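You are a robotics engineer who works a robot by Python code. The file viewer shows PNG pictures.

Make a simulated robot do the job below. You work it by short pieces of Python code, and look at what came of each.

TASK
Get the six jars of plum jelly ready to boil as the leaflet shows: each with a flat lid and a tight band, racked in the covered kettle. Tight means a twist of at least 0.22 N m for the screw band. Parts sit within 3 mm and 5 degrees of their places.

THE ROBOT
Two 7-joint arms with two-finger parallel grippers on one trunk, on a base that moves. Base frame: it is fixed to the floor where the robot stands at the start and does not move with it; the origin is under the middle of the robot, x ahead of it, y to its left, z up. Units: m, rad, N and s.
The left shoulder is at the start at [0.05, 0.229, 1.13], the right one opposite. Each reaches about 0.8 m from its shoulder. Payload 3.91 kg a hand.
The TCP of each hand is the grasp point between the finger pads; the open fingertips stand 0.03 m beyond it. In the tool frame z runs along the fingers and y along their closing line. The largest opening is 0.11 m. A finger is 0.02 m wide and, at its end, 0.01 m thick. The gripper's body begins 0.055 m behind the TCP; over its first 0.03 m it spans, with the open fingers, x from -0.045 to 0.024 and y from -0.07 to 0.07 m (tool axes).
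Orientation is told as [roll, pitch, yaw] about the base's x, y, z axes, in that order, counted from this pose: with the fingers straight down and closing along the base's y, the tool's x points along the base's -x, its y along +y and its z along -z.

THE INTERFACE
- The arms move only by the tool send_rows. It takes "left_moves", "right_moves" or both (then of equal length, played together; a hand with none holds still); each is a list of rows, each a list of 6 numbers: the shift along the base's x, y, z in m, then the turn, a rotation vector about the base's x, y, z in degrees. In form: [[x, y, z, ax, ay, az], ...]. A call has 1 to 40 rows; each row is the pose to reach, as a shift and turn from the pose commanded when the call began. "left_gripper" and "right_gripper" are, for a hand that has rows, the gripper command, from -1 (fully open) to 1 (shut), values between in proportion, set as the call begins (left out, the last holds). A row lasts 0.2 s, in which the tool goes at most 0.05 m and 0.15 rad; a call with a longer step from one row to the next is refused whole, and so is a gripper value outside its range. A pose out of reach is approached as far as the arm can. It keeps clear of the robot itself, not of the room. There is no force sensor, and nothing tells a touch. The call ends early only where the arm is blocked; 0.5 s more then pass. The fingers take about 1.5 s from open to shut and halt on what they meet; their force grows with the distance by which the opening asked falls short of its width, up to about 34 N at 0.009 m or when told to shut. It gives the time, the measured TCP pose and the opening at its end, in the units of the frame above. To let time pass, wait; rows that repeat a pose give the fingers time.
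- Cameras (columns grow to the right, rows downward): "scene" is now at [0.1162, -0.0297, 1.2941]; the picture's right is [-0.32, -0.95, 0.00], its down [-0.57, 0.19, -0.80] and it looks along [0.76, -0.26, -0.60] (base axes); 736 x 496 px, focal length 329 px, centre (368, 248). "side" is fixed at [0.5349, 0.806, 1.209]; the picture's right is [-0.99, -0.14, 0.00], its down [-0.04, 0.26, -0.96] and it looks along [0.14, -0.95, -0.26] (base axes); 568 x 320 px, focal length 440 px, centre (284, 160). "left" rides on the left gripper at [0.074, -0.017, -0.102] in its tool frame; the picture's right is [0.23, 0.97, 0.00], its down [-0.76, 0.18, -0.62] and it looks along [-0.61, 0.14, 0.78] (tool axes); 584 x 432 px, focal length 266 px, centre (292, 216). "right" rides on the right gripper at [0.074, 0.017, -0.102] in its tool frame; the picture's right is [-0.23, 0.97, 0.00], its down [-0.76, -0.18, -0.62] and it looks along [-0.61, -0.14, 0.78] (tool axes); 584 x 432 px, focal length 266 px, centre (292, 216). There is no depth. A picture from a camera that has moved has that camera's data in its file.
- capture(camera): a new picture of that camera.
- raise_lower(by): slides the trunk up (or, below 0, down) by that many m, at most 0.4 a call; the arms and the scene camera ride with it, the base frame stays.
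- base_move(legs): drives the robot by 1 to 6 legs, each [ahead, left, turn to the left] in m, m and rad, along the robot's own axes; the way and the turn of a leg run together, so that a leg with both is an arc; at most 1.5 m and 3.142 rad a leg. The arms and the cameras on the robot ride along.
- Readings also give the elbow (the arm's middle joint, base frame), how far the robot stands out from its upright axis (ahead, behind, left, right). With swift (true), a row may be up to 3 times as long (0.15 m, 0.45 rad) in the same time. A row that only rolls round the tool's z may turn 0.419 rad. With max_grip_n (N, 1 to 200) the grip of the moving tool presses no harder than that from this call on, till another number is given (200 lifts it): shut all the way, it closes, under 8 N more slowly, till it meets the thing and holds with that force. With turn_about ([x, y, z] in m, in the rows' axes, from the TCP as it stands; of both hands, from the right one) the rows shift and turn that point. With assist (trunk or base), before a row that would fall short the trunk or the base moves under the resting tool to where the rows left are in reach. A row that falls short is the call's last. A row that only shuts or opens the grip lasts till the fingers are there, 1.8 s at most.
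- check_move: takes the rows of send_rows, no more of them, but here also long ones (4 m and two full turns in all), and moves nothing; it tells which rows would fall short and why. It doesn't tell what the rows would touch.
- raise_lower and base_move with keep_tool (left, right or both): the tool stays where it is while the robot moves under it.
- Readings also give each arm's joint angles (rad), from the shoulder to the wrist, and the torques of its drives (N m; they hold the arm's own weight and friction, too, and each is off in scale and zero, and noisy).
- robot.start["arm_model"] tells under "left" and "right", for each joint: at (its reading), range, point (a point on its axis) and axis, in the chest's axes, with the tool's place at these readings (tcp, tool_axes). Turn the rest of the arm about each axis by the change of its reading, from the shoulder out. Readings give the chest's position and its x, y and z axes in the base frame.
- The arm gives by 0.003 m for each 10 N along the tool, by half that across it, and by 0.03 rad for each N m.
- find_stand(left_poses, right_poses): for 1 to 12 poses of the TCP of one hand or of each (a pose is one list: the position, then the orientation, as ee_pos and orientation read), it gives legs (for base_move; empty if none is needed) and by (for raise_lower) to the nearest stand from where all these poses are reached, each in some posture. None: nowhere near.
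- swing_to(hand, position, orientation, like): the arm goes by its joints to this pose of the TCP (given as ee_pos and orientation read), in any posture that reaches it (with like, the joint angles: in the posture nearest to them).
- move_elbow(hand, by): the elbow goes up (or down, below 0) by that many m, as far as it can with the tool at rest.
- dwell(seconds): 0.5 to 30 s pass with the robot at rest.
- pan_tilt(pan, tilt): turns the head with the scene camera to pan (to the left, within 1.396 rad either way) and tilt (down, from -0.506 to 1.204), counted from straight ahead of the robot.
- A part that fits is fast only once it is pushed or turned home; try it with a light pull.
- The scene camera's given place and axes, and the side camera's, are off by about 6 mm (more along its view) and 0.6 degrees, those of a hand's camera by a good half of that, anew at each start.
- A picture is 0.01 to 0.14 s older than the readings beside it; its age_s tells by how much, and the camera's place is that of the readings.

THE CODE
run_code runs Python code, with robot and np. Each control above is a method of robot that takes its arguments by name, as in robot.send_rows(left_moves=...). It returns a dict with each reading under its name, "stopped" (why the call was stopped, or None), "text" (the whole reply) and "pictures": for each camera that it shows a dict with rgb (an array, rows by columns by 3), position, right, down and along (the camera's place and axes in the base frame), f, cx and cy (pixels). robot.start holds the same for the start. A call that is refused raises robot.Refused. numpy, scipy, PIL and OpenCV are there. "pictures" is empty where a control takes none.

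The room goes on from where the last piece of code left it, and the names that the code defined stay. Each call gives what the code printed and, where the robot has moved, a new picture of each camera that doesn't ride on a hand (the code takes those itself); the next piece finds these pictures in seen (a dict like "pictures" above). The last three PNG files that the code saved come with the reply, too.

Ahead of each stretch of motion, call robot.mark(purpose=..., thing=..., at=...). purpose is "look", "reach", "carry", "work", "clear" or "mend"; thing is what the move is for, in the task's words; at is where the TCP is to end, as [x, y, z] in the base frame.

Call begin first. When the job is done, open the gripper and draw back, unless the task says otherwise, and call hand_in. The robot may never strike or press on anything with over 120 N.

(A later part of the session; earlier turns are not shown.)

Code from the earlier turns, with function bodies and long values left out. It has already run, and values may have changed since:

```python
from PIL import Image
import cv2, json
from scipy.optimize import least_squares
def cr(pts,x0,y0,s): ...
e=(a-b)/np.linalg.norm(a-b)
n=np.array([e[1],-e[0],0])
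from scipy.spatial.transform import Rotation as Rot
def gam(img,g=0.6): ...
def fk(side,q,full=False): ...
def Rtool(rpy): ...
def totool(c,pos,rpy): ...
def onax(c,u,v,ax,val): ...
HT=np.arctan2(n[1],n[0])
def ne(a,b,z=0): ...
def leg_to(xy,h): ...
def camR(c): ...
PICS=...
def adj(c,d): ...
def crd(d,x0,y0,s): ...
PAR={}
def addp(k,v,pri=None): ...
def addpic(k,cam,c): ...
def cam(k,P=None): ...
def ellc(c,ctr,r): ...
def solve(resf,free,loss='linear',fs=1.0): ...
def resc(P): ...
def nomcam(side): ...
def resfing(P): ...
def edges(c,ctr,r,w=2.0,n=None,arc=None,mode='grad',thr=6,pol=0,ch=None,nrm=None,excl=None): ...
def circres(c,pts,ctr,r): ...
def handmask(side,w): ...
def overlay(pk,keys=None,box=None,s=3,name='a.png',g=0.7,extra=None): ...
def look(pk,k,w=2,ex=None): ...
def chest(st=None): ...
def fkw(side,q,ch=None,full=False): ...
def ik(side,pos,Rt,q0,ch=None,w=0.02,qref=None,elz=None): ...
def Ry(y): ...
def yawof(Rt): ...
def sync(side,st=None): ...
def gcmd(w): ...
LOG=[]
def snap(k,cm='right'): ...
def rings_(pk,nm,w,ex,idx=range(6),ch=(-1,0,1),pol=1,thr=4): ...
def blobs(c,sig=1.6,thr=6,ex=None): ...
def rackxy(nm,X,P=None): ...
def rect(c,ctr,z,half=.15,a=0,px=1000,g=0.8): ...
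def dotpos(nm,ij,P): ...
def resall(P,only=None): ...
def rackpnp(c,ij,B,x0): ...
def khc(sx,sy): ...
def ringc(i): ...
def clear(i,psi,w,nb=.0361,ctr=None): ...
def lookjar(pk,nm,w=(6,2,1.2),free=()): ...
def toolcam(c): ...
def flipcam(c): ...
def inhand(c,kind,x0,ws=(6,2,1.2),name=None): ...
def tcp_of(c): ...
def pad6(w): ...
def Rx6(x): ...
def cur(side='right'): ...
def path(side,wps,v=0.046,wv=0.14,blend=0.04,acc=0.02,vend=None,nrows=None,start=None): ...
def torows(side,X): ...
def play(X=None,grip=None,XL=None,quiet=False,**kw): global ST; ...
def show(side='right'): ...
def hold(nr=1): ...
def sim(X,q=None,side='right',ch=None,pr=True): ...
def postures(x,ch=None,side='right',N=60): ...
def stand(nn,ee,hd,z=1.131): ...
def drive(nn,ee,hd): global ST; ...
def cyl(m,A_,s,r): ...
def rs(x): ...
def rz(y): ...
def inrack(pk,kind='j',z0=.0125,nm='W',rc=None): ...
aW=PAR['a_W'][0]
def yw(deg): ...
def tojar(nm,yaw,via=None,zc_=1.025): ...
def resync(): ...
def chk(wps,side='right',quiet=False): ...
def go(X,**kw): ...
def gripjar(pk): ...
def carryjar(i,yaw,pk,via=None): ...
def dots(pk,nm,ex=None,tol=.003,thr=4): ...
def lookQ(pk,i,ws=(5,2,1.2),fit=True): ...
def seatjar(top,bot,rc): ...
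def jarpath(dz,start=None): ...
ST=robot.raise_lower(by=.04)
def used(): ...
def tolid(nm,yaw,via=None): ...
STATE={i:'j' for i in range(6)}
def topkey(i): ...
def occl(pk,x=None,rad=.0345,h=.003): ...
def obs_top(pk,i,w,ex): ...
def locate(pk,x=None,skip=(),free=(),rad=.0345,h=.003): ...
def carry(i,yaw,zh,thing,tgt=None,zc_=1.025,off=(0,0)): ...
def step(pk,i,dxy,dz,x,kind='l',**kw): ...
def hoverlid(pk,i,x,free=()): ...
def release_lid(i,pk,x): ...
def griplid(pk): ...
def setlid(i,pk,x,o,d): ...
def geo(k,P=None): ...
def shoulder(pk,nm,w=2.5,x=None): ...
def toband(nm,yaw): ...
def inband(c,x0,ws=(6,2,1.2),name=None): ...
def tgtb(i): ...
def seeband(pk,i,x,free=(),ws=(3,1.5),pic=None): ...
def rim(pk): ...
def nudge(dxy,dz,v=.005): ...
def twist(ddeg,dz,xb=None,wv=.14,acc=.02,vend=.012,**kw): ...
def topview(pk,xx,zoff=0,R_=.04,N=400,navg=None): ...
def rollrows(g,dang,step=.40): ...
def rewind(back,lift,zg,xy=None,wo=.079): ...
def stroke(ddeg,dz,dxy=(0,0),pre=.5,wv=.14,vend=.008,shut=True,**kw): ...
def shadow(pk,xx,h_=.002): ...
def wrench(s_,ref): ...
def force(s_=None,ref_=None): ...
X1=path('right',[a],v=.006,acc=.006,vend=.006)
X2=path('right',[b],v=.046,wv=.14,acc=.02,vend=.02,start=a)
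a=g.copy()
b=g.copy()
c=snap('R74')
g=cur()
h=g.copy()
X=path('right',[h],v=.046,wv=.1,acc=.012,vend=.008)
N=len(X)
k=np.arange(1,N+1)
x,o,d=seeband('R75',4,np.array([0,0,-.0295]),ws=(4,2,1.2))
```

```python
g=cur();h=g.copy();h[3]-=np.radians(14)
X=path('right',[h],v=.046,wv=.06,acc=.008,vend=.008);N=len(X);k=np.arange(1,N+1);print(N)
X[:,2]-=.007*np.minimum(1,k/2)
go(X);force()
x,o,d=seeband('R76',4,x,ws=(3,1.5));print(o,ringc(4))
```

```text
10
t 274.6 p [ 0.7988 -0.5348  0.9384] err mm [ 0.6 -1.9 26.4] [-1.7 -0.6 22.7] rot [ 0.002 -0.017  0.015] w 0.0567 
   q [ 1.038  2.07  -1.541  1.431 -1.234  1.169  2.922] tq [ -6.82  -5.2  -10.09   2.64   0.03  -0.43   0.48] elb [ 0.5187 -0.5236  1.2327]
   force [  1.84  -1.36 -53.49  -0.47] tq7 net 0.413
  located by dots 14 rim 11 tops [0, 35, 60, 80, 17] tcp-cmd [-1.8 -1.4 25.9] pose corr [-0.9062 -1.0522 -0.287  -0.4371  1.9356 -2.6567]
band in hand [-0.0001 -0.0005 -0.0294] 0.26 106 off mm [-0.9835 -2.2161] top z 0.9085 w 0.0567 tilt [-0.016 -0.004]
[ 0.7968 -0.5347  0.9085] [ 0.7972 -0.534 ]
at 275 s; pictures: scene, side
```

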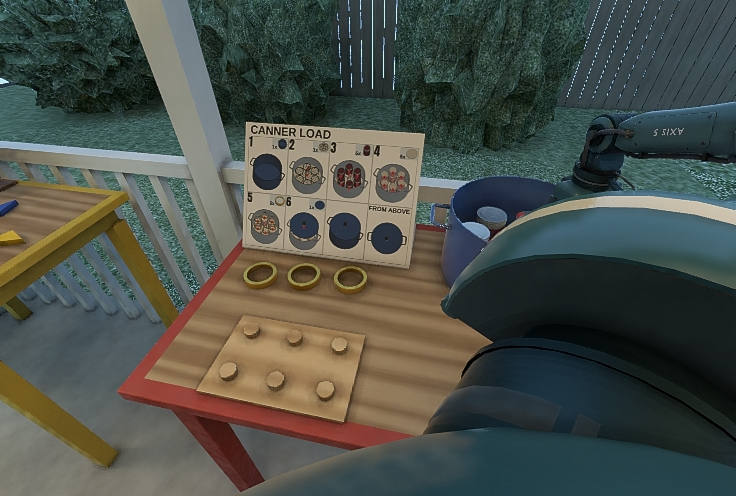

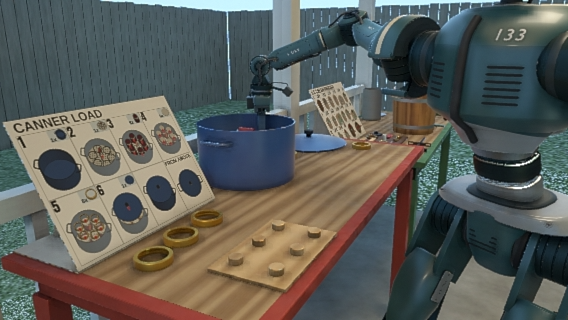

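```python
STATE[4]='b';addp('c_B4',np.array([.7970,-.5347]));PAR['z_B']=np.array([.9093]) if np.ndim(PAR['z_B']) else .9093
print([(k,round(float(PAR['c_'+k]@n[:2]),3),round(float(PAR['c_'+k]@e[:2]),3)) for k in('b1','b2','b3')],HT,aW)
def liftoff(back=40,z=1.0):
    g=cur();robot.mark(purpose='clear',thing='screw band',at=[float(g[0]),float(g[1]),z])
    a=g.copy();a[2]=.946;b=g.copy();b[2]=z;b[3]+=np.radians(back)
    go(path('right',[a,b],v=.03,acc=.006,vend=.03,blend=.002),quiet=True)
liftoff()
X=toband('b3',yw(-135));print(len(X));go(X,grip=gcmd(.084))
c=snap('R77');x,er,npt=inband(c,np.array([0,0,-.016]),name='a.png');print(x,er,npt)
```

```text
[('b1', 0.806, 0.376), ('b2', 0.821, 0.278), ('b3', 0.831, 0.173)] -0.32462280651274183 -0.32181206022132586
26
t 283.4 p [ 0.8432 -0.1005  0.8308] err mm [ 0.1  0.7 -0.4] [ 0.7 -1.9 -0.2] rot [0.    0.001 0.   ] w 0.0839 
   q [ 0.911  1.098 -1.134  1.517 -1.847  1.395  0.632] tq [11.27  5.86  5.88  1.04 -0.02 -0.01  0.08] elb [ 0.6896 -0.3546  1.0783]
[-0.0003  0.0001 -0.015 ] 0.18 157
at 283 s; pictures: scene, side, a.png
```

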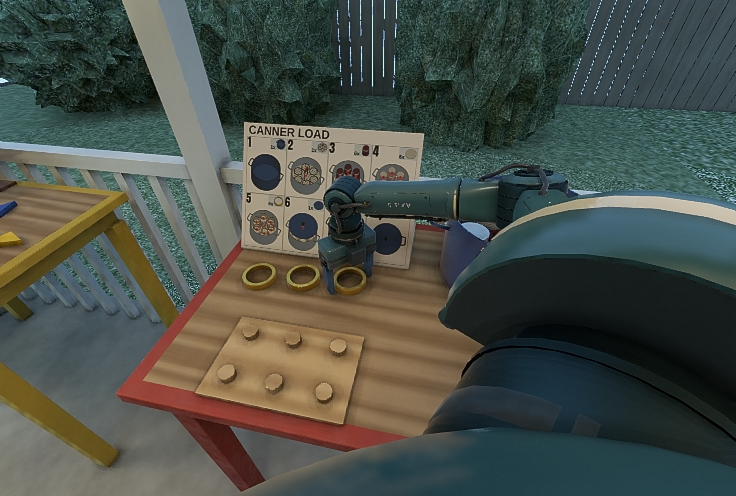

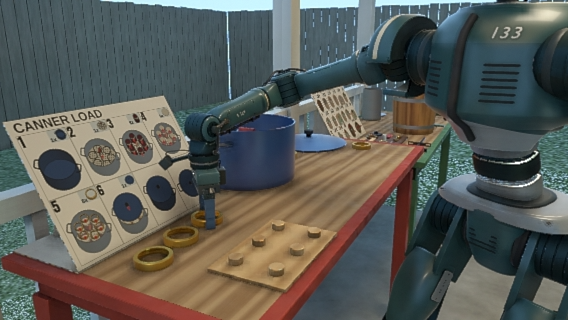

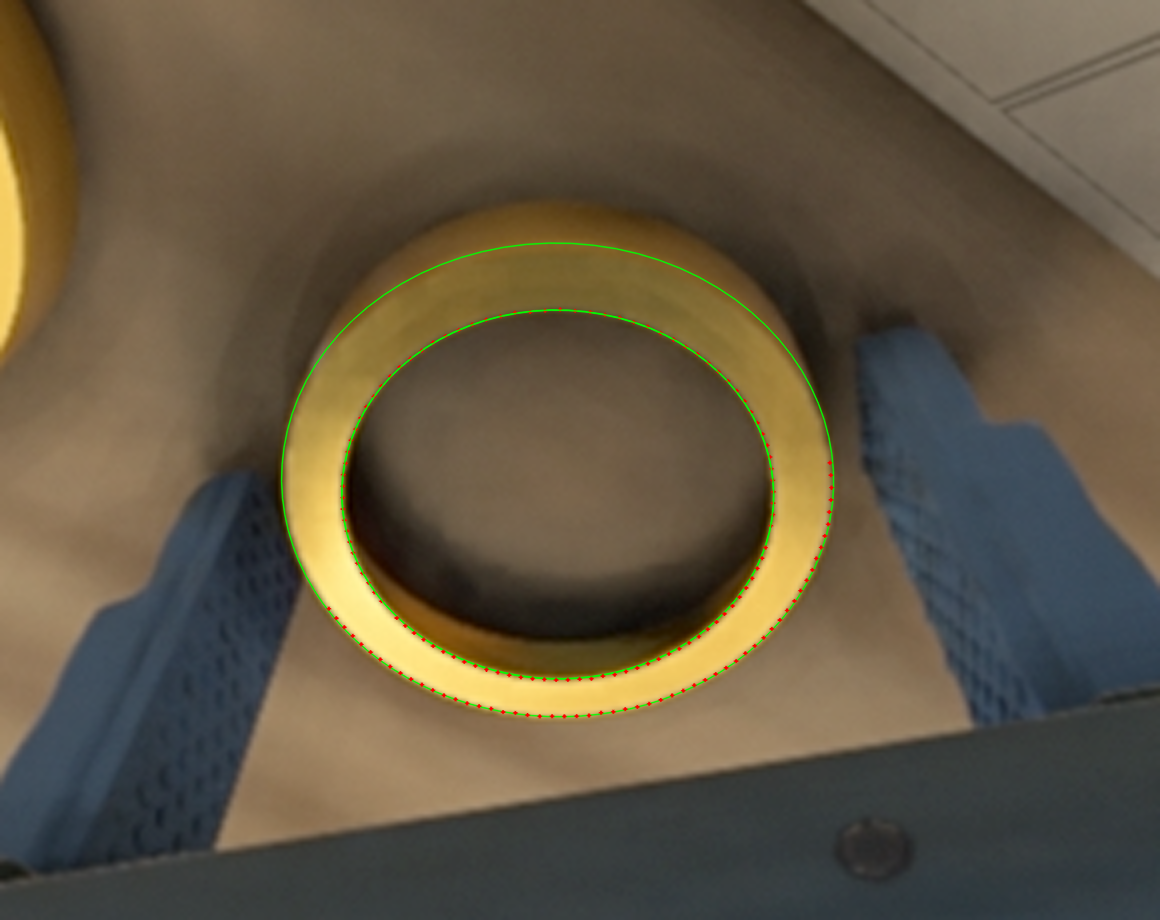

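```python
go(hold(1),grip=1,max_grip_n=15,quiet=True);print(ST['right_width'])
c=snap('R77g');x,er,npt=inband(c,x,ws=(3,1.5));print(x,er,npt)
carry(1,yw(25),.9435,'screw band',tgt=tgtb(1),off=x)
x,o,d=seeband('R78',1,x,free=(),pic='a.png')
```

```text
0.0719
[ 0.0003  0.     -0.0152] 0.18 143
rows 29
t 290.8 p [ 0.853  -0.371   0.9419] err mm [-0.6 -1.6 -1.6] [ 1.1 -0.9  0.9] rot [ 0.003  0.002 -0.004] w 0.0719 
   q [ 1.018  1.803 -1.257  1.588 -1.447  1.34  -2.745] tq [ 3.3   7.14  5.85 -1.26 -0.09 -0.09  0.08] elb [ 0.5894 -0.4939  1.1953]
  located by dots 22 rim 14 tops [0, 53, 24, 0, 68] tcp-cmd [-1.9 -0.6 -0.6] pose corr [-0.0067  0.2806 -0.3951  0.7232  1.0341 -0.3454]
band in hand [ 0.0001  0.0001 -0.0148] 0.14 142 off mm [-2.1794 -0.5431] top z 0.9281 w 0.0719 tilt [ 0.002 -0.004]
at 291 s; pictures: scene, side, a.png
```

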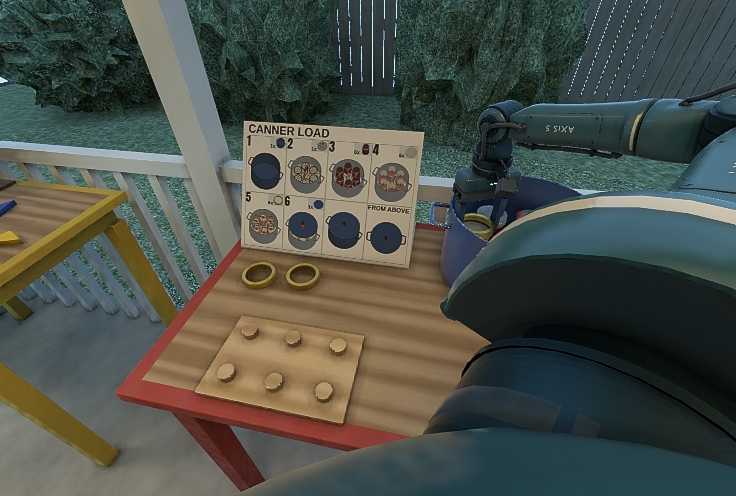

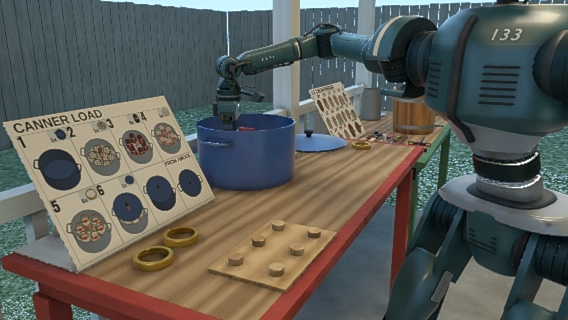

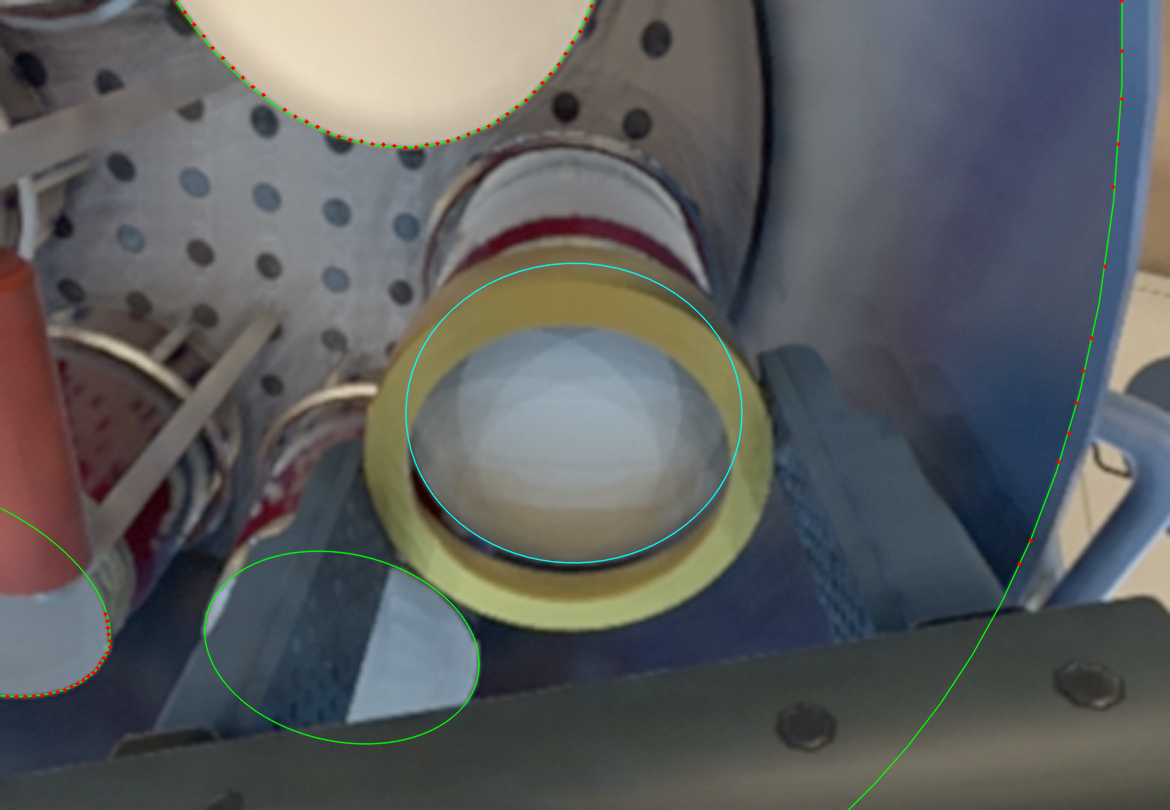

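```python
nudge(-d*.9,-.0045)
x,o,d=seeband('R79',1,x)
assert np.linalg.norm(d)<.0022
g=cur();nudge(-d*(.7 if np.linalg.norm(d)>.001 else 0),.9265-g[2]);show();force()
x,o,d=seeband('R80',1,x,pic='a.png')
```

```text
located by dots 23 rim 7 tops [12, 51, 20, 0, 68] tcp-cmd [-1.6 -0.1 -0.4] pose corr [-1.1115 -0.6069 -0.5302  0.659   0.6001 -0.938 ]
band in hand [ 0.0001  0.     -0.015 ] 0.16 141 off mm [0.1246 0.431 ] top z 0.9236 w 0.0719 tilt [ 0.003 -0.003]
t 292.7 p [ 0.8545 -0.3711  0.9289] err mm [-1.  -2.2  2.4] [-0.7 -1.   1. ] rot [-0.003 -0.004 -0.003] w 0.0719 
   q [ 0.998  1.787 -1.279  1.576 -1.454  1.3   -2.744] tq [ 1.95  6.32  4.06 -1.05 -0.13 -0.45  0.11] elb [ 0.593  -0.4948  1.1973]
   force [ 1.8   0.11  0.1  -0.06] tq7 net 0.043
  located by dots 22 rim 13 tops [0, 53, 16, 0, 68] tcp-cmd [-2.5 -0.6  3.1] pose corr [-0.4187 -0.5764 -0.1172  1.2139  2.5029 -0.1048]
band in hand [-0.0003  0.     -0.0148] 0.15 140 off mm [-1.255  -0.2043] top z 0.9149 w 0.0719 tilt [0. 0.]
at 293 s; pictures: scene, side, a.png
```

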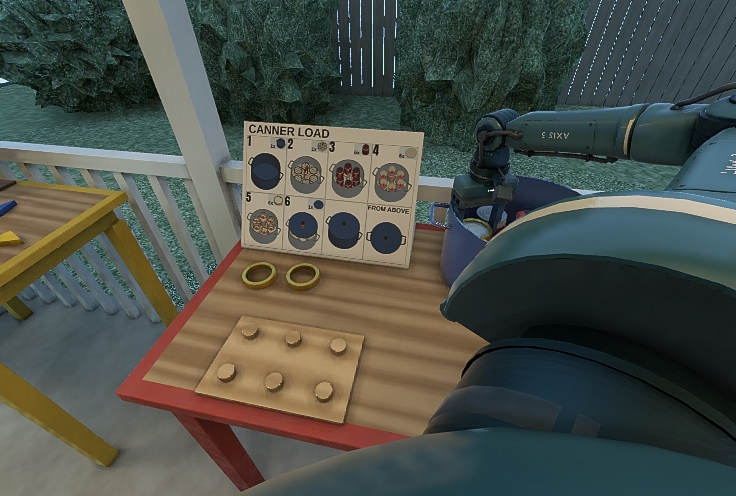

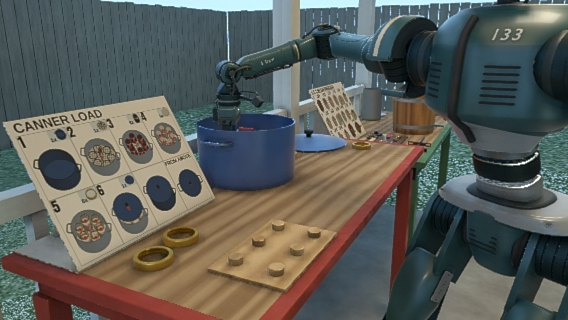

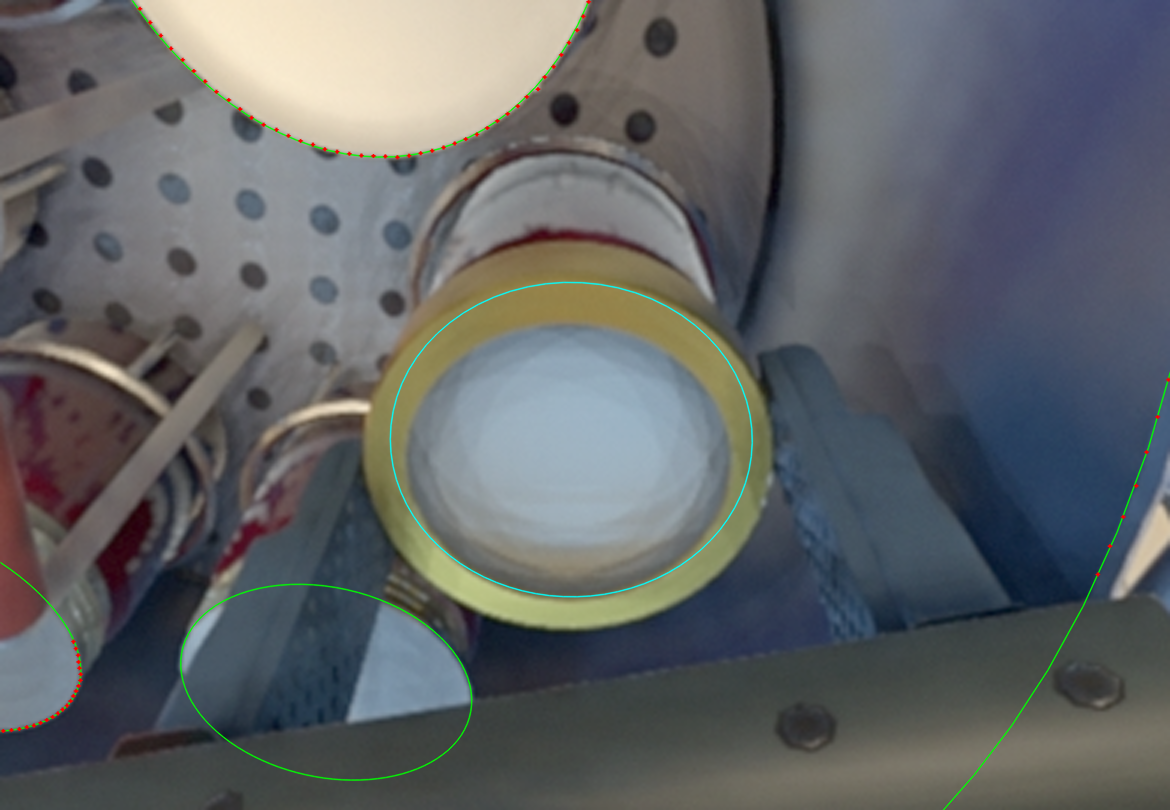

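```python
def free_ref():
    return np.mean([s_['right_joint torques'] for s_,f_ in LOG[-3:-1]],0)
ref=free_ref()
robot.mark(purpose='work',thing='screw band',at=[float(tgtb(1)[0]),float(tgtb(1)[1]),.939])
def start_band(ddeg,dxy=(0,0)):
    g=cur();h=g.copy();h[3]+=np.radians(ddeg)
    X=path('right',[h],v=.046,wv=.14,acc=.02,vend=.015);N=len(X);k=np.arange(1,N+1)
    X[:,2]+=-.0028*np.minimum(1,k/3)+.0015*np.clip((k-N+3)/3,0,1)-.0012*k/N;X[:,:2]+=(k/N)[:,None]*np.array(dxy)
    go(X,grip=1,max_grip_n=200);force()
def over_flange(ztop,yaw2):
    g=cur();g[2]=ztop+.0295+.0045
    go(np.vstack([hold(1),path('right',[g],v=.015,acc=.008,vend=.01)]),grip=gcmd(.078),quiet=True)
    go(rollrows(cur(),yaw2-cur()[3]),grip=gcmd(.057))
start_band(-115,dxy=(.0008,0))
x,o,d=seeband('R81',1,x);print(o,ringc(1))
assert ST['right_width']>.0695
over_flange(.9132,yw(27))
x,o,d=seeband('R82',1,np.array([0,0,-.034]),ws=(6,2,1.2),pic='a.png');print(o,ringc(1))
```

```text
t 296.4 p [ 0.8558 -0.3692  0.927 ] err mm [-0.5 -0.3  3. ] [-1.8 -0.6  3.1] rot [-0.005  0.004  0.004] w 0.0714 
   q [ 1.026  1.775 -1.307  1.567 -1.461  1.309 -0.742] tq [ 2.26  3.88  4.64 -1.44 -0.09 -1.14  0.16] elb [ 0.5941 -0.4944  1.1923]
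   force [ 4.92  2.37 -9.05 -0.09] tq7 net 0.093
  located by dots 2 rim 0 tops [33, 24, 0, 0, 0] tcp-cmd [-1.6  0.2  3.7] pose corr [-1.1279 -0.54    0.3417 -0.9762 -0.1419 -2.7684]
band in hand [-0.0003  0.0001 -0.0147] 0.18 137 off mm [0.9417 0.7667] top z 0.913 w 0.0714 tilt [0.004 0.002]
[ 0.8548 -0.3685  0.913 ] [ 0.8516 -0.3708]
t 300.1 p [ 0.8567 -0.3696  0.9475] err mm [ 0.4 -0.7  0.3] [ 0.8 -0.8  0.4] rot [-0.     0.001  0.007] w 0.0567 
   q [ 1.012  1.796 -1.232  1.574 -1.449  1.361 -2.793] tq [ 3.38  7.2   6.06 -1.32 -0.09 -0.01  0.04] elb [ 0.5912 -0.495   1.1957]
  located by dots 18 rim 17 tops [35, 49, 17, 0, 70] tcp-cmd [-1.2 -0.2  0.7] pose corr [-1.3497 -0.4034 -1.3737  0.2762  0.0095 -2.6838]
band in hand [-0.0026 -0.0002 -0.0337] 0.2 108 off mm [-1.376  -0.2223] top z 0.9142 w 0.0567 tilt [ 0.003 -0.004]
[ 0.8525 -0.3695  0.9142] [ 0.8516 -0.3708]
at 300 s; pictures: scene, side, a.png
```

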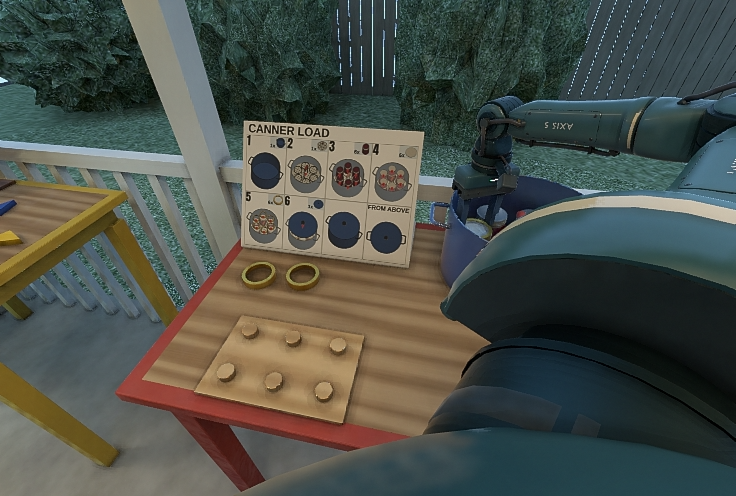

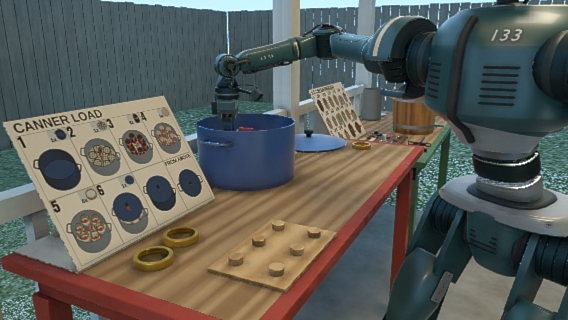

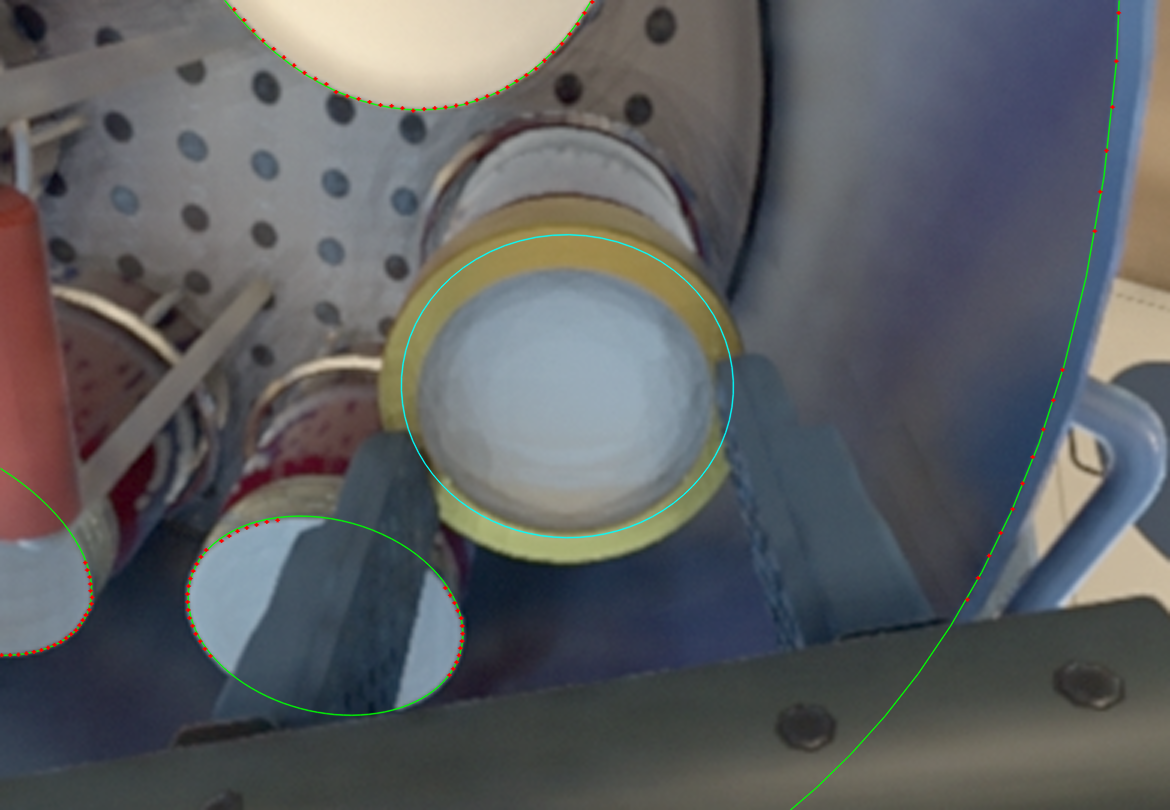

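```python
def tighten(xb,total,dxy=(0,0),p1=.012,p2=.025,last=75,step=.26):
    global ref
    ref=np.array(ST['right_joint torques']);g=cur();zc=g[2]+xb[2]+.0295
    a=g.copy();a[:2]+=(rz(g[3])@np.r_[xb[:2],0])[:2];a[2]=zc+.0015;b=a.copy();b[2]=zc-p1-.002
    X1=path('right',[a,b],v=.005,acc=.004,vend=.006,blend=.001)
    n2=int(np.ceil(np.radians(total-last)/step+1));w_=np.minimum(1,np.arange(1,n2+1)/2.5);w_[-1]=.75;w_=w_/w_.sum()*np.radians(total-last)
    X2=np.tile(b,(n2,1));X2[:,3]-=np.cumsum(w_)
    w_=np.array([.14,.14,.14,.14,.14,.14,.13,.12,.1,.08,.05,.02]);w_=w_/w_.sum()*np.radians(last);k=np.arange(1,len(w_)+1)
    X3=np.tile(X2[-1],(len(w_),1));X3[:,3]-=np.cumsum(w_);X3[:,2]+=(.939-p2-b[2])*np.minimum(1,k/4);X3[:,:2]+=np.minimum(1,k/9)[:,None]*np.array(dxy)
    X=np.vstack([X1,X2,X3]);print('rows',len(X1),len(X2),len(X3));go(X);force()
print(ST["right joints allow a turn about the tool's z of"])
tighten(x,325,dxy=.7*(ringc(1)-o[:2]))
x,o,d=seeband('R83',1,np.array([0,0,-.0295]),ws=(5,2,1.2),pic='a.png');print(o,ringc(1))
```

```text
[5.76, -0.175]
rows 5 18 12
right hand would fall short: row 19, 20, 21, 22, 23, 24, 25, 26, 27, 28, 29, 30, 31, 32, 33, 34, 35 (row 19: joint 7 at its end (1 is at the shoulder); short by 0.001 m and 2.635 rad; another posture of the arm reaches the last pose; with assist the robot looks for a place from which the rows are in reach)
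Traceback (most recent call last):
  File "code111", line 12, in <module>
    tighten(x,325,dxy=.7*(ringc(1)-o[:2]))
    ~~~~~~~^^^^^^^^^^^^^^^^^^^^^^^^^^^^^^^
  File "code111", line 10, in tighten
    X=np.vstack([X1,X2,X3]);print('rows',len(X1),len(X2),len(X3));go(X);force()
                                                                  ~~^^^
  File "code55", line 12, in go
    assert chk(X,quiet=True),'not in reach'
           ~~~^^^^^^^^^^^^^^
AssertionError: not in reach
at 300 s; pictures: scene, side
```

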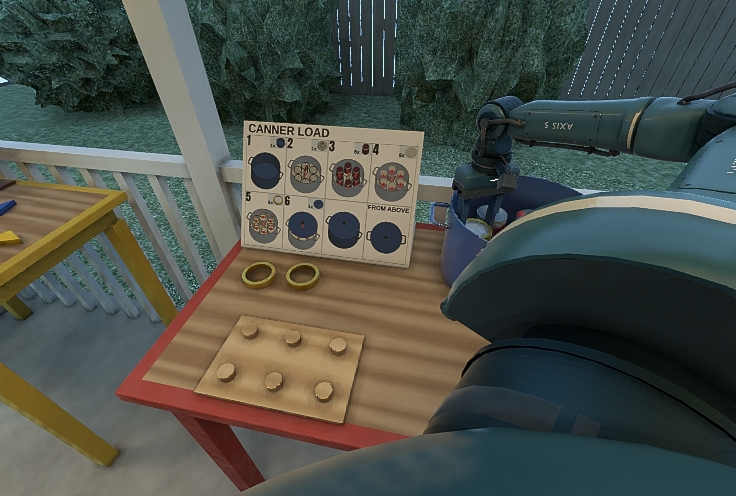

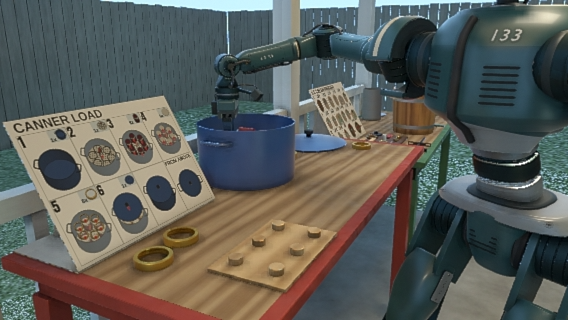

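```python
_torows0=torows
def torows(side,X):
    rows,Rt=_torows0(side,X);prev=np.zeros(3)
    for r_ in rows:
        v=np.array(r_[3:]);m=np.linalg.norm(v)
        if m>1e-6:
            v2=v*(1-360/m)
            if np.linalg.norm(v2-prev)<np.linalg.norm(v-prev): v=v2
        r_[3:]=[float(a) for a in v];prev=v
    return rows,Rt
tighten(x,325,dxy=.7*(ringc(1)-o[:2]))
x,o,d=seeband('R83',1,np.array([0,0,-.0295]),ws=(5,2,1.2),pic='a.png');print(o,ringc(1))
```

```text
rows 5 18 12
t 307.3 p [ 0.8527 -0.3706  0.9374] err mm [-0.4 -0.2 23.4] [-0.5  0.1 20.2] rot [ 0.012 -0.017  0.012] w 0.0567 
   q [ 0.983  1.798 -1.262  1.574 -1.435  1.288  2.866] tq [-8.55 -2.22 -8.27  0.38 -0.17 -0.81  0.45] elb [ 0.5899 -0.4933  1.2015]
   force [  4.64   1.47 -49.96  -0.42] tq7 net 0.383
  located by dots 12 rim 9 tops [76, 56, 0, 0, 23] tcp-cmd [-1.6 -0.2 24.4] pose corr [-1.1928 -0.2165 -0.3122 -0.3725  2.8322 -1.9234]
band in hand [ 0.0005 -0.001  -0.0304] 0.18 105 off mm [-0.8932 -1.2952] top z 0.908 w 0.0567 tilt [-0.015 -0.011]
[ 0.853  -0.3706  0.908 ] [ 0.8516 -0.3708]
at 307 s; pictures: scene, side, a.png
```

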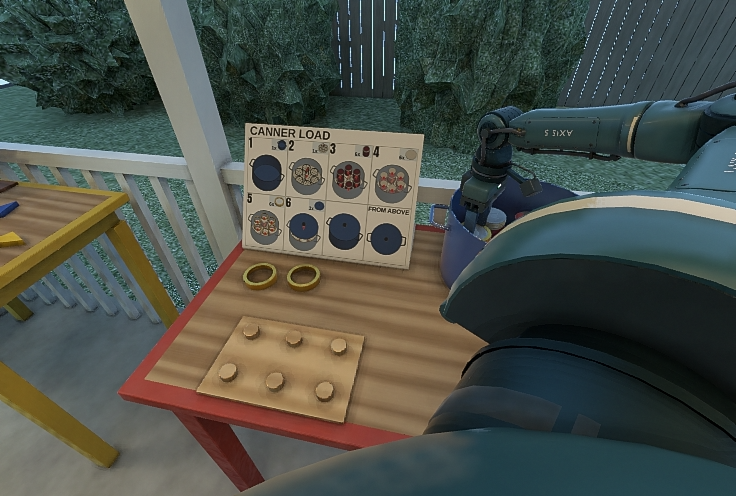

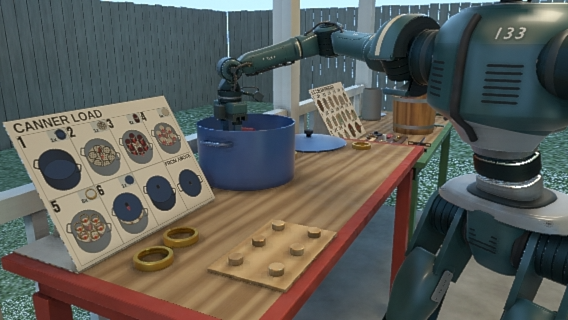

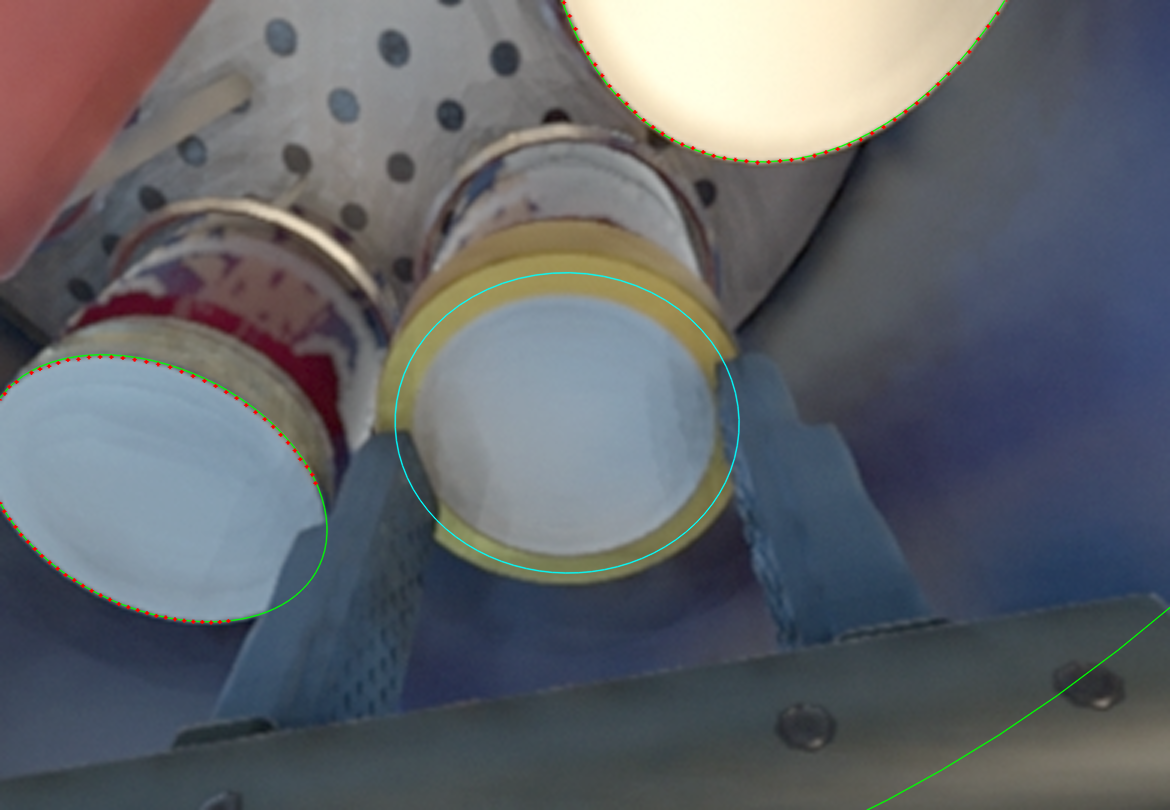

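```python
STATE[1]='b';addp('c_B1',np.array([.8528,-.3703]))
t=flipcam(PICS['R77'][1])
def ray(c,q): 
    d_=np.array(c['along'])+np.array(c['right'])*(q[0]-c['cx'])/c['f']+np.array(c['down'])*(q[1]-c['cy'])/c['f'];return np.array(c['position']),d_
for q in[(862,340),(922,330),(985,424),(1030,424),(1150,585),(250,472),(205,485),(150,585),(98,610),(20,750)]:
    p0,d_=ray(t,np.array(q)/4+[150,60]);print(q,np.round((p0+d_*(-.01-p0[0])/d_[0])*1e3,1))
cX=PAR['c_X'][:2];Rr=rz(aW)[:2,:2]
def clear(i,yd,w,ctr=None):
    ctr=tgtb(i) if ctr is None else ctr;Rh=rz(yw(yd))[:2,:2];out=[]
    def fing(th): 
        P=np.array([[a,s_*b] for a in np.linspace(-.01,.01,9) for b in(w/2,w/2+th) for s_ in(-1,1)]);return ctr+P@Rh.T
    F=fing(.015);Q=(F-cX)@Rr
    wall=.1426-np.linalg.norm(F-PAR['c_K'],axis=1).max()
    leg=np.hypot(np.abs(Q[:,0])-.038,Q[:,1]).min()-.003
    grip=np.hypot(np.maximum(np.abs(Q[:,0])-.031,0),np.maximum(np.abs(Q[:,1])-.0105,0)).min()
    F=fing(.0105)
    nb=min(np.linalg.norm(F-(PAR['c_B%d'%j] if STATE[j]=='b' else tgtb(j)),axis=1).min()-(.0361 if STATE[j]=='b' else .034) for j in((i-1)%6,(i+1)%6))
    return np.round(np.array([wall,leg,grip,nb])*1e3,1)
for i in(0,2):
    print('ring',i,tgtb(i)-ringc(i))
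    for yd in range(30,-181,-10): print(yd,clear(i,yd,.0715),clear(i,yd,.078))
```

```text
(862, 340) [-10.   43.1 -27.6]
(922, 330) [-10.   50.6 -26.7]
(985, 424) [-10.   50.8  -1. ]
(1030, 424) [-10.   54.9   0.9]
(1150, 585) [-10.   55.2  30.4]
(250, 472) [-10.  -42.6 -27.5]
(205, 485) [-10.  -49.2 -26.4]
(150, 585) [-10.  -49.7  -2.5]
(98, 610) [-10.  -55.5   0.8]
(20, 750) [-10.  -55.3  25. ]
ring 0 [0.0014 0.0014]
30 [33.2 44.3 53.4  7.1] [31.5 45.4 55.   5.1]
20 [26.6 37.8 47.   7.5] [24.7 38.4 48.1  4.7]
10 [20.8 31.5 40.6  6.3] [18.6 31.4 41.1  3.1]
0 [15.9 24.8 34.2  7.4] [13.4 24.8 34.2  4.1]
-10 [11.8 15.8 25.5  6.5] [ 9.2 16.1 25.   3.2]
-20 [ 8.7  7.5 17.4  7. ] [ 5.8  6.7 16.3  4.2]
-30 [ 6.5  3.7 10.2 10.5] [3.5 0.4 8.5 8.4]
-40 [ 5.3  4.5  4.4 16.2] [ 2.2  1.3  1.8 14.9]
-50 [ 5.1  3.6  5.2 23.3] [ 1.8  0.4  2.  22.8]
-60 [ 5.5  8.   4.7 27.6] [ 2.2  7.3  1.5 27.7]
-70 [ 5.  16.4  7.6 19.7] [ 1.8 16.8  6.5 19.3]
-80 [ 5.5 25.4 15.7 12.5] [ 2.4 25.2 15.1 11.2]
-90 [ 7.  31.9 24.3  6.6] [ 4.1 31.9 24.3  4.5]
-100 [ 9.5 38.2 31.6  2.9] [ 6.7 38.9 31.5  0.1]
-110 [12.9 44.7 37.9  2.2] [10.3 45.9 38.5 -1.1]
-120 [17.2 51.1 44.3  3.1] [14.8 52.7 45.5 -0.1]
-130 [22.4 56.9 50.7  2.1] [20.2 58.8 52.4 -1.1]
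-140 [28.4 50.7 56.9  3.1] [26.5 52.3 58.9  0.4]
-150 [33.2 44.3 53.4  7.1] [31.5 45.4 55.   5.1]
-160 [26.6 37.8 47.   7.5] [24.7 38.4 48.1  4.7]
-170 [20.8 31.5 40.6  6.3] [18.6 31.4 41.1  3.1]
-180 [15.9 24.8 34.2  7.4] [13.4 24.8 34.2  4.1]
ring 2 [-0.0004  0.0016]
30 [ 3.4  3.5 10.5 10. ] [0.5 0.3 8.8 7.9]
20 [ 5.8  7.7 17.7  6.5] [ 3.   7.1 16.6  3.6]
10 [ 9.2 16.2 25.8  5.9] [ 6.5 16.6 25.3  2.7]
0 [13.4 25.2 34.5  6.8] [11.  25.  34.5  3.6]
-10 [18.6 31.7 40.9  5.8] [16.4 31.7 41.4  2.6]
-20 [24.5 38.  47.3  6.9] [22.7 38.7 48.4  4.2]
-30 [31.  44.5 53.7  9.1] [29.5 45.7 55.3  7.1]
-40 [24.3 50.9 56.6  5.1] [22.4 52.5 58.6  2.4]
-50 [18.3 56.9 50.4  4. ] [16.2 58.9 52.   0.8]
-60 [13.2 50.7 44.   5. ] [10.8 52.3 45.2  1.8]
-70 [ 9.  44.3 37.5  4.1] [ 6.4 45.5 38.2  0.9]
-80 [ 5.7 37.8 31.2  4.7] [ 2.9 38.5 31.2  1.8]
-90 [ 3.4 31.5 24.   8.2] [ 0.4 31.5 24.   6.1]
-100 [ 2.  24.9 15.3 13.9] [-1.1 24.8 14.7 12.6]
-110 [ 1.6 15.9  7.2 21. ] [-1.5 16.3  6.1 20.5]
-120 [ 2.2  7.5  4.8 28.9] [-1.   6.8  1.6 29.1]
-130 [ 1.6  3.6  5.2 22.8] [-1.6  0.3  1.9 22.3]
-140 [ 2.   4.4  4.5 15.7] [-1.1  1.2  2.1 14.4]
-150 [ 3.4  3.5 10.5 10. ] [0.5 0.3 8.8 7.9]
-160 [ 5.8  7.7 17.7  6.5] [ 3.   7.1 16.6  3.6]
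-170 [ 9.2 16.2 25.8  5.9] [ 6.5 16.6 25.3  2.7]
-180 [13.4 25.2 34.5  6.8] [11.  25.  34.5  3.6]
at 307 s; pictures: none, as the robot has not moved
```

```python
liftoff()
X=toband('b2',yw(-135));print(len(X));sim(X);go(X,grip=gcmd(.084))
c=snap('R84');x,er,npt=inband(c,np.array([0,0,-.016]),name='a.png');print(x,er,npt)
```

```text
24
q [ 1.0756  0.7701 -1.1954  1.1794 -1.8997  1.454   0.6162] err 0.0 min elbow z 1.063 elb [ 0.7099 -0.252   1.0625]
t 314.8 p [0.8671 0.0004 0.8307] err mm [ 0.4 -0.7 -0.5] [ 1.1  0.5 -1.2] rot [ 0.001  0.004 -0.001] w 0.0834 
   q [ 1.065  0.764 -1.168  1.176 -1.915  1.47   0.611] tq [14.02  2.91  4.96  0.95 -0.15 -0.13  0.08] elb [ 0.7101 -0.2511  1.0589]
[ 0.0002 -0.0002 -0.0145] 0.14 158
at 315 s; pictures: scene, side, a.png
```

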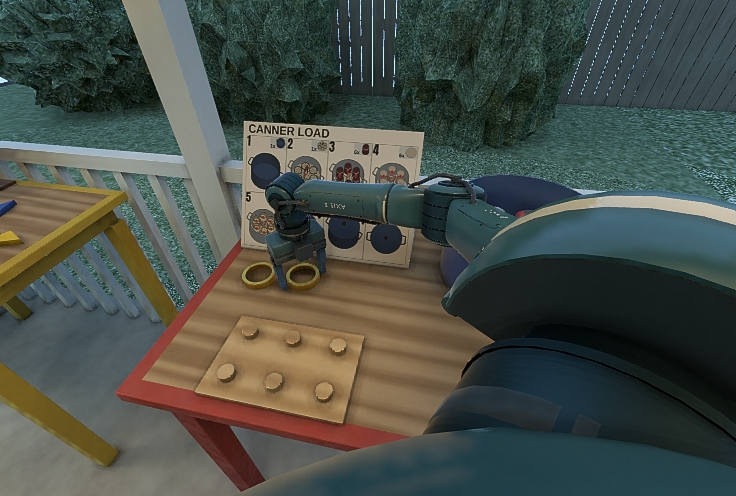

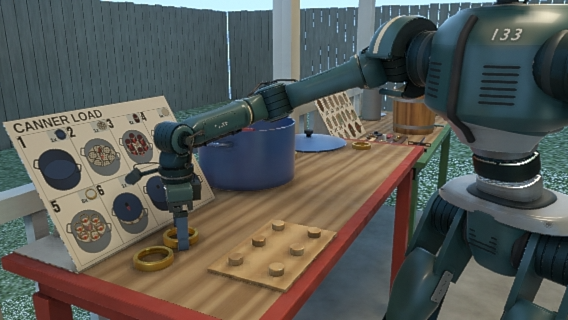

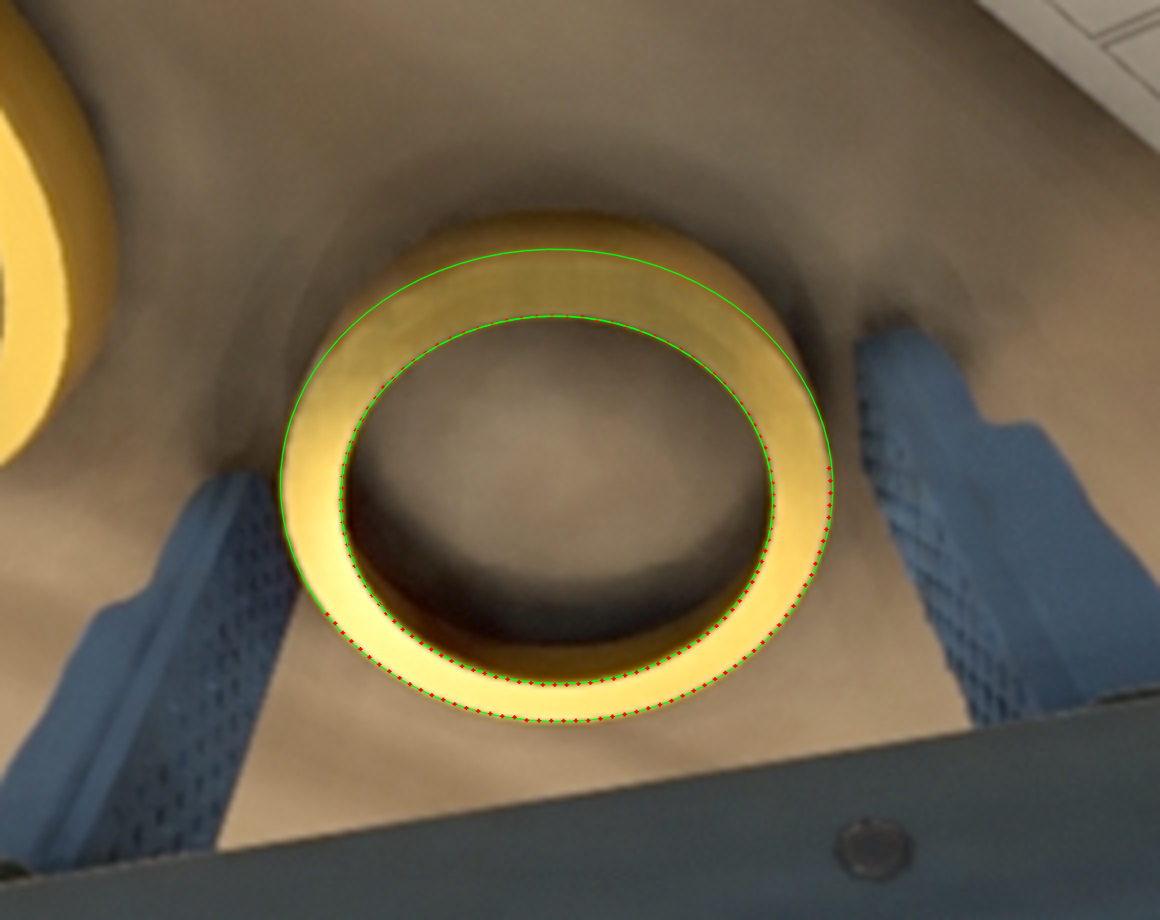

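```python
BIAS=np.array([.0014,.0004])
go(hold(1),grip=1,max_grip_n=15,quiet=True);print(ST['right_width'])
c=snap('R84g');x,er,npt=inband(c,x,ws=(3,1.5));print(x,er,npt)
carry(2,yw(17),.9415,'screw band',tgt=tgtb(2)+BIAS,off=x)
ref=np.array(ST['right_joint torques'])
x,o,d=seeband('R85',2,x,free=(),pic='a.png')
```

```text
0.0722
[ 0.0001  0.     -0.0142] 0.18 140
rows 28
t 321.7 p [ 0.7681 -0.3844  0.942 ] err mm [-0.1  1.7  0.5] [-0.6  0.5 -0.1] rot [-0.    -0.002 -0.002] w 0.0721 
   q [ 1.173  2.056 -1.466  1.932 -1.485  1.272 -2.525] tq [ 0.03  4.63  5.69 -1.31  0.   -0.08  0.04] elb [ 0.5135 -0.5285  1.2167]
  located by dots 2 rim 0 tops [0, 0, 86, 15, 0] tcp-cmd [-2.8  1.5  0. ] pose corr [-1.3769 -1.139  -2.4311  0.2595 -1.207  -0.8353]
band in hand [-0.0009  0.0002 -0.0151] 0.56 47 off mm [-2.3745  2.1781] top z 0.9264 w 0.0721 tilt [-0.002 -0.   ]
at 322 s; pictures: scene, side, a.png
```

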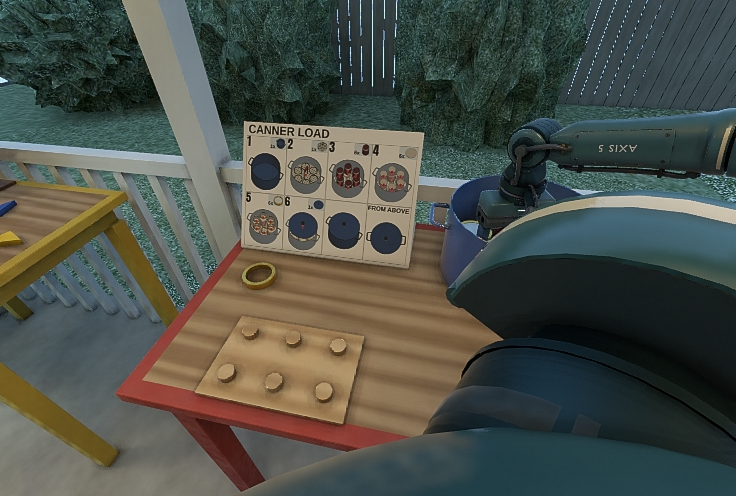

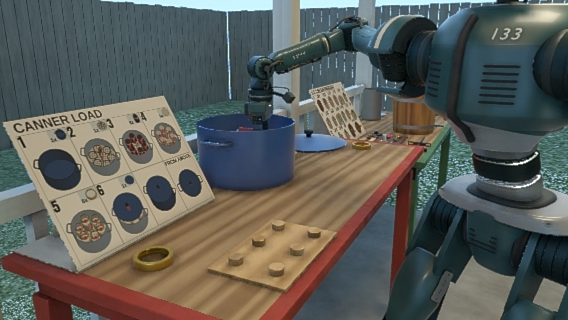

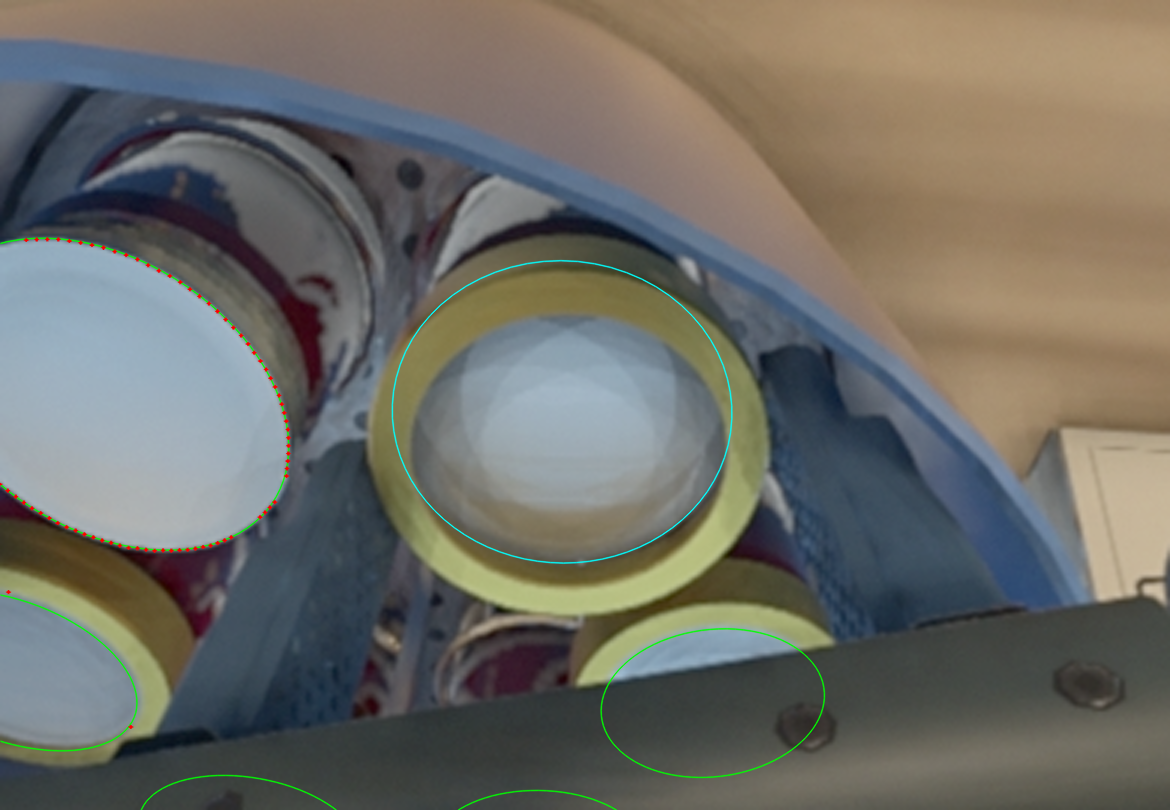

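```python
c=PICS['R85'][1]
x,er,npt=inband(c,np.array([0,0,-.0185]),ws=(8,4,2,1.2),name='b.png');print(x,er,npt)
def bandtilt(c,x):
    t=flipcam(c);ex=handmask('right',c['w']);ri=PAR['r_bi'][0];ro=PAR['r_b'][0];v=np.r_[x,0,0]
    def tc(v):
        R_=Rot.from_rotvec([v[3],v[4],0]).as_matrix().T;t2=dict(t)
        for k in('right','down','along'): t2[k]=R_@t[k]
        t2['position']=R_@(t['position']-v[:3]);return t2
    for w in(4,2,1.2):
        t2=tc(v);O=np.zeros(3)
        ob=[(edges(t2,O,ri,w,excl=ex,thr=3,arc=(np.pi,1.9)),ri),(edges(t2,O,ro,w,excl=ex,thr=3,arc=(0,1.6)),ro)]
        if w<=2: ob+=[(edges(t2,O,ri,w,excl=ex,thr=3,arc=(0,1.2)),ri),(edges(t2,O,ro,w,excl=ex,thr=2,arc=(np.pi,.9)),ro)]
        s=least_squares(lambda v:np.concatenate([circres(tc(v),p_,O,r_) for p_,r_ in ob if len(p_)]),v,loss='cauchy',f_scale=.4,x_scale=[.001]*3+[.02]*2);v=s.x
    return np.round(v[:3]*1e3,1),np.round(np.degrees(v[3:]),1),round(float(np.median(np.abs(s.fun))),2),len(s.fun)
for k,x0 in(('R78',[0,0,-.0148]),('R84g',[0,0,-.0142]),('R85',x)): print(k,bandtilt(PICS[k][1],np.array(x0)))
```

```text
[-0.0001  0.0001 -0.0189] 0.14 146
R78 (array([  0.2,   0. , -15.3]), array([-0. , -0.6]), 0.19, 158)
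R84g (array([  0. ,   0.1, -14.1]), array([-0.1, -0.1]), 0.22, 165)
R85 (array([ -0. ,   0.1, -19.1]), array([-0. , -0.3]), 0.15, 157)
at 322 s; pictures: b.png
```

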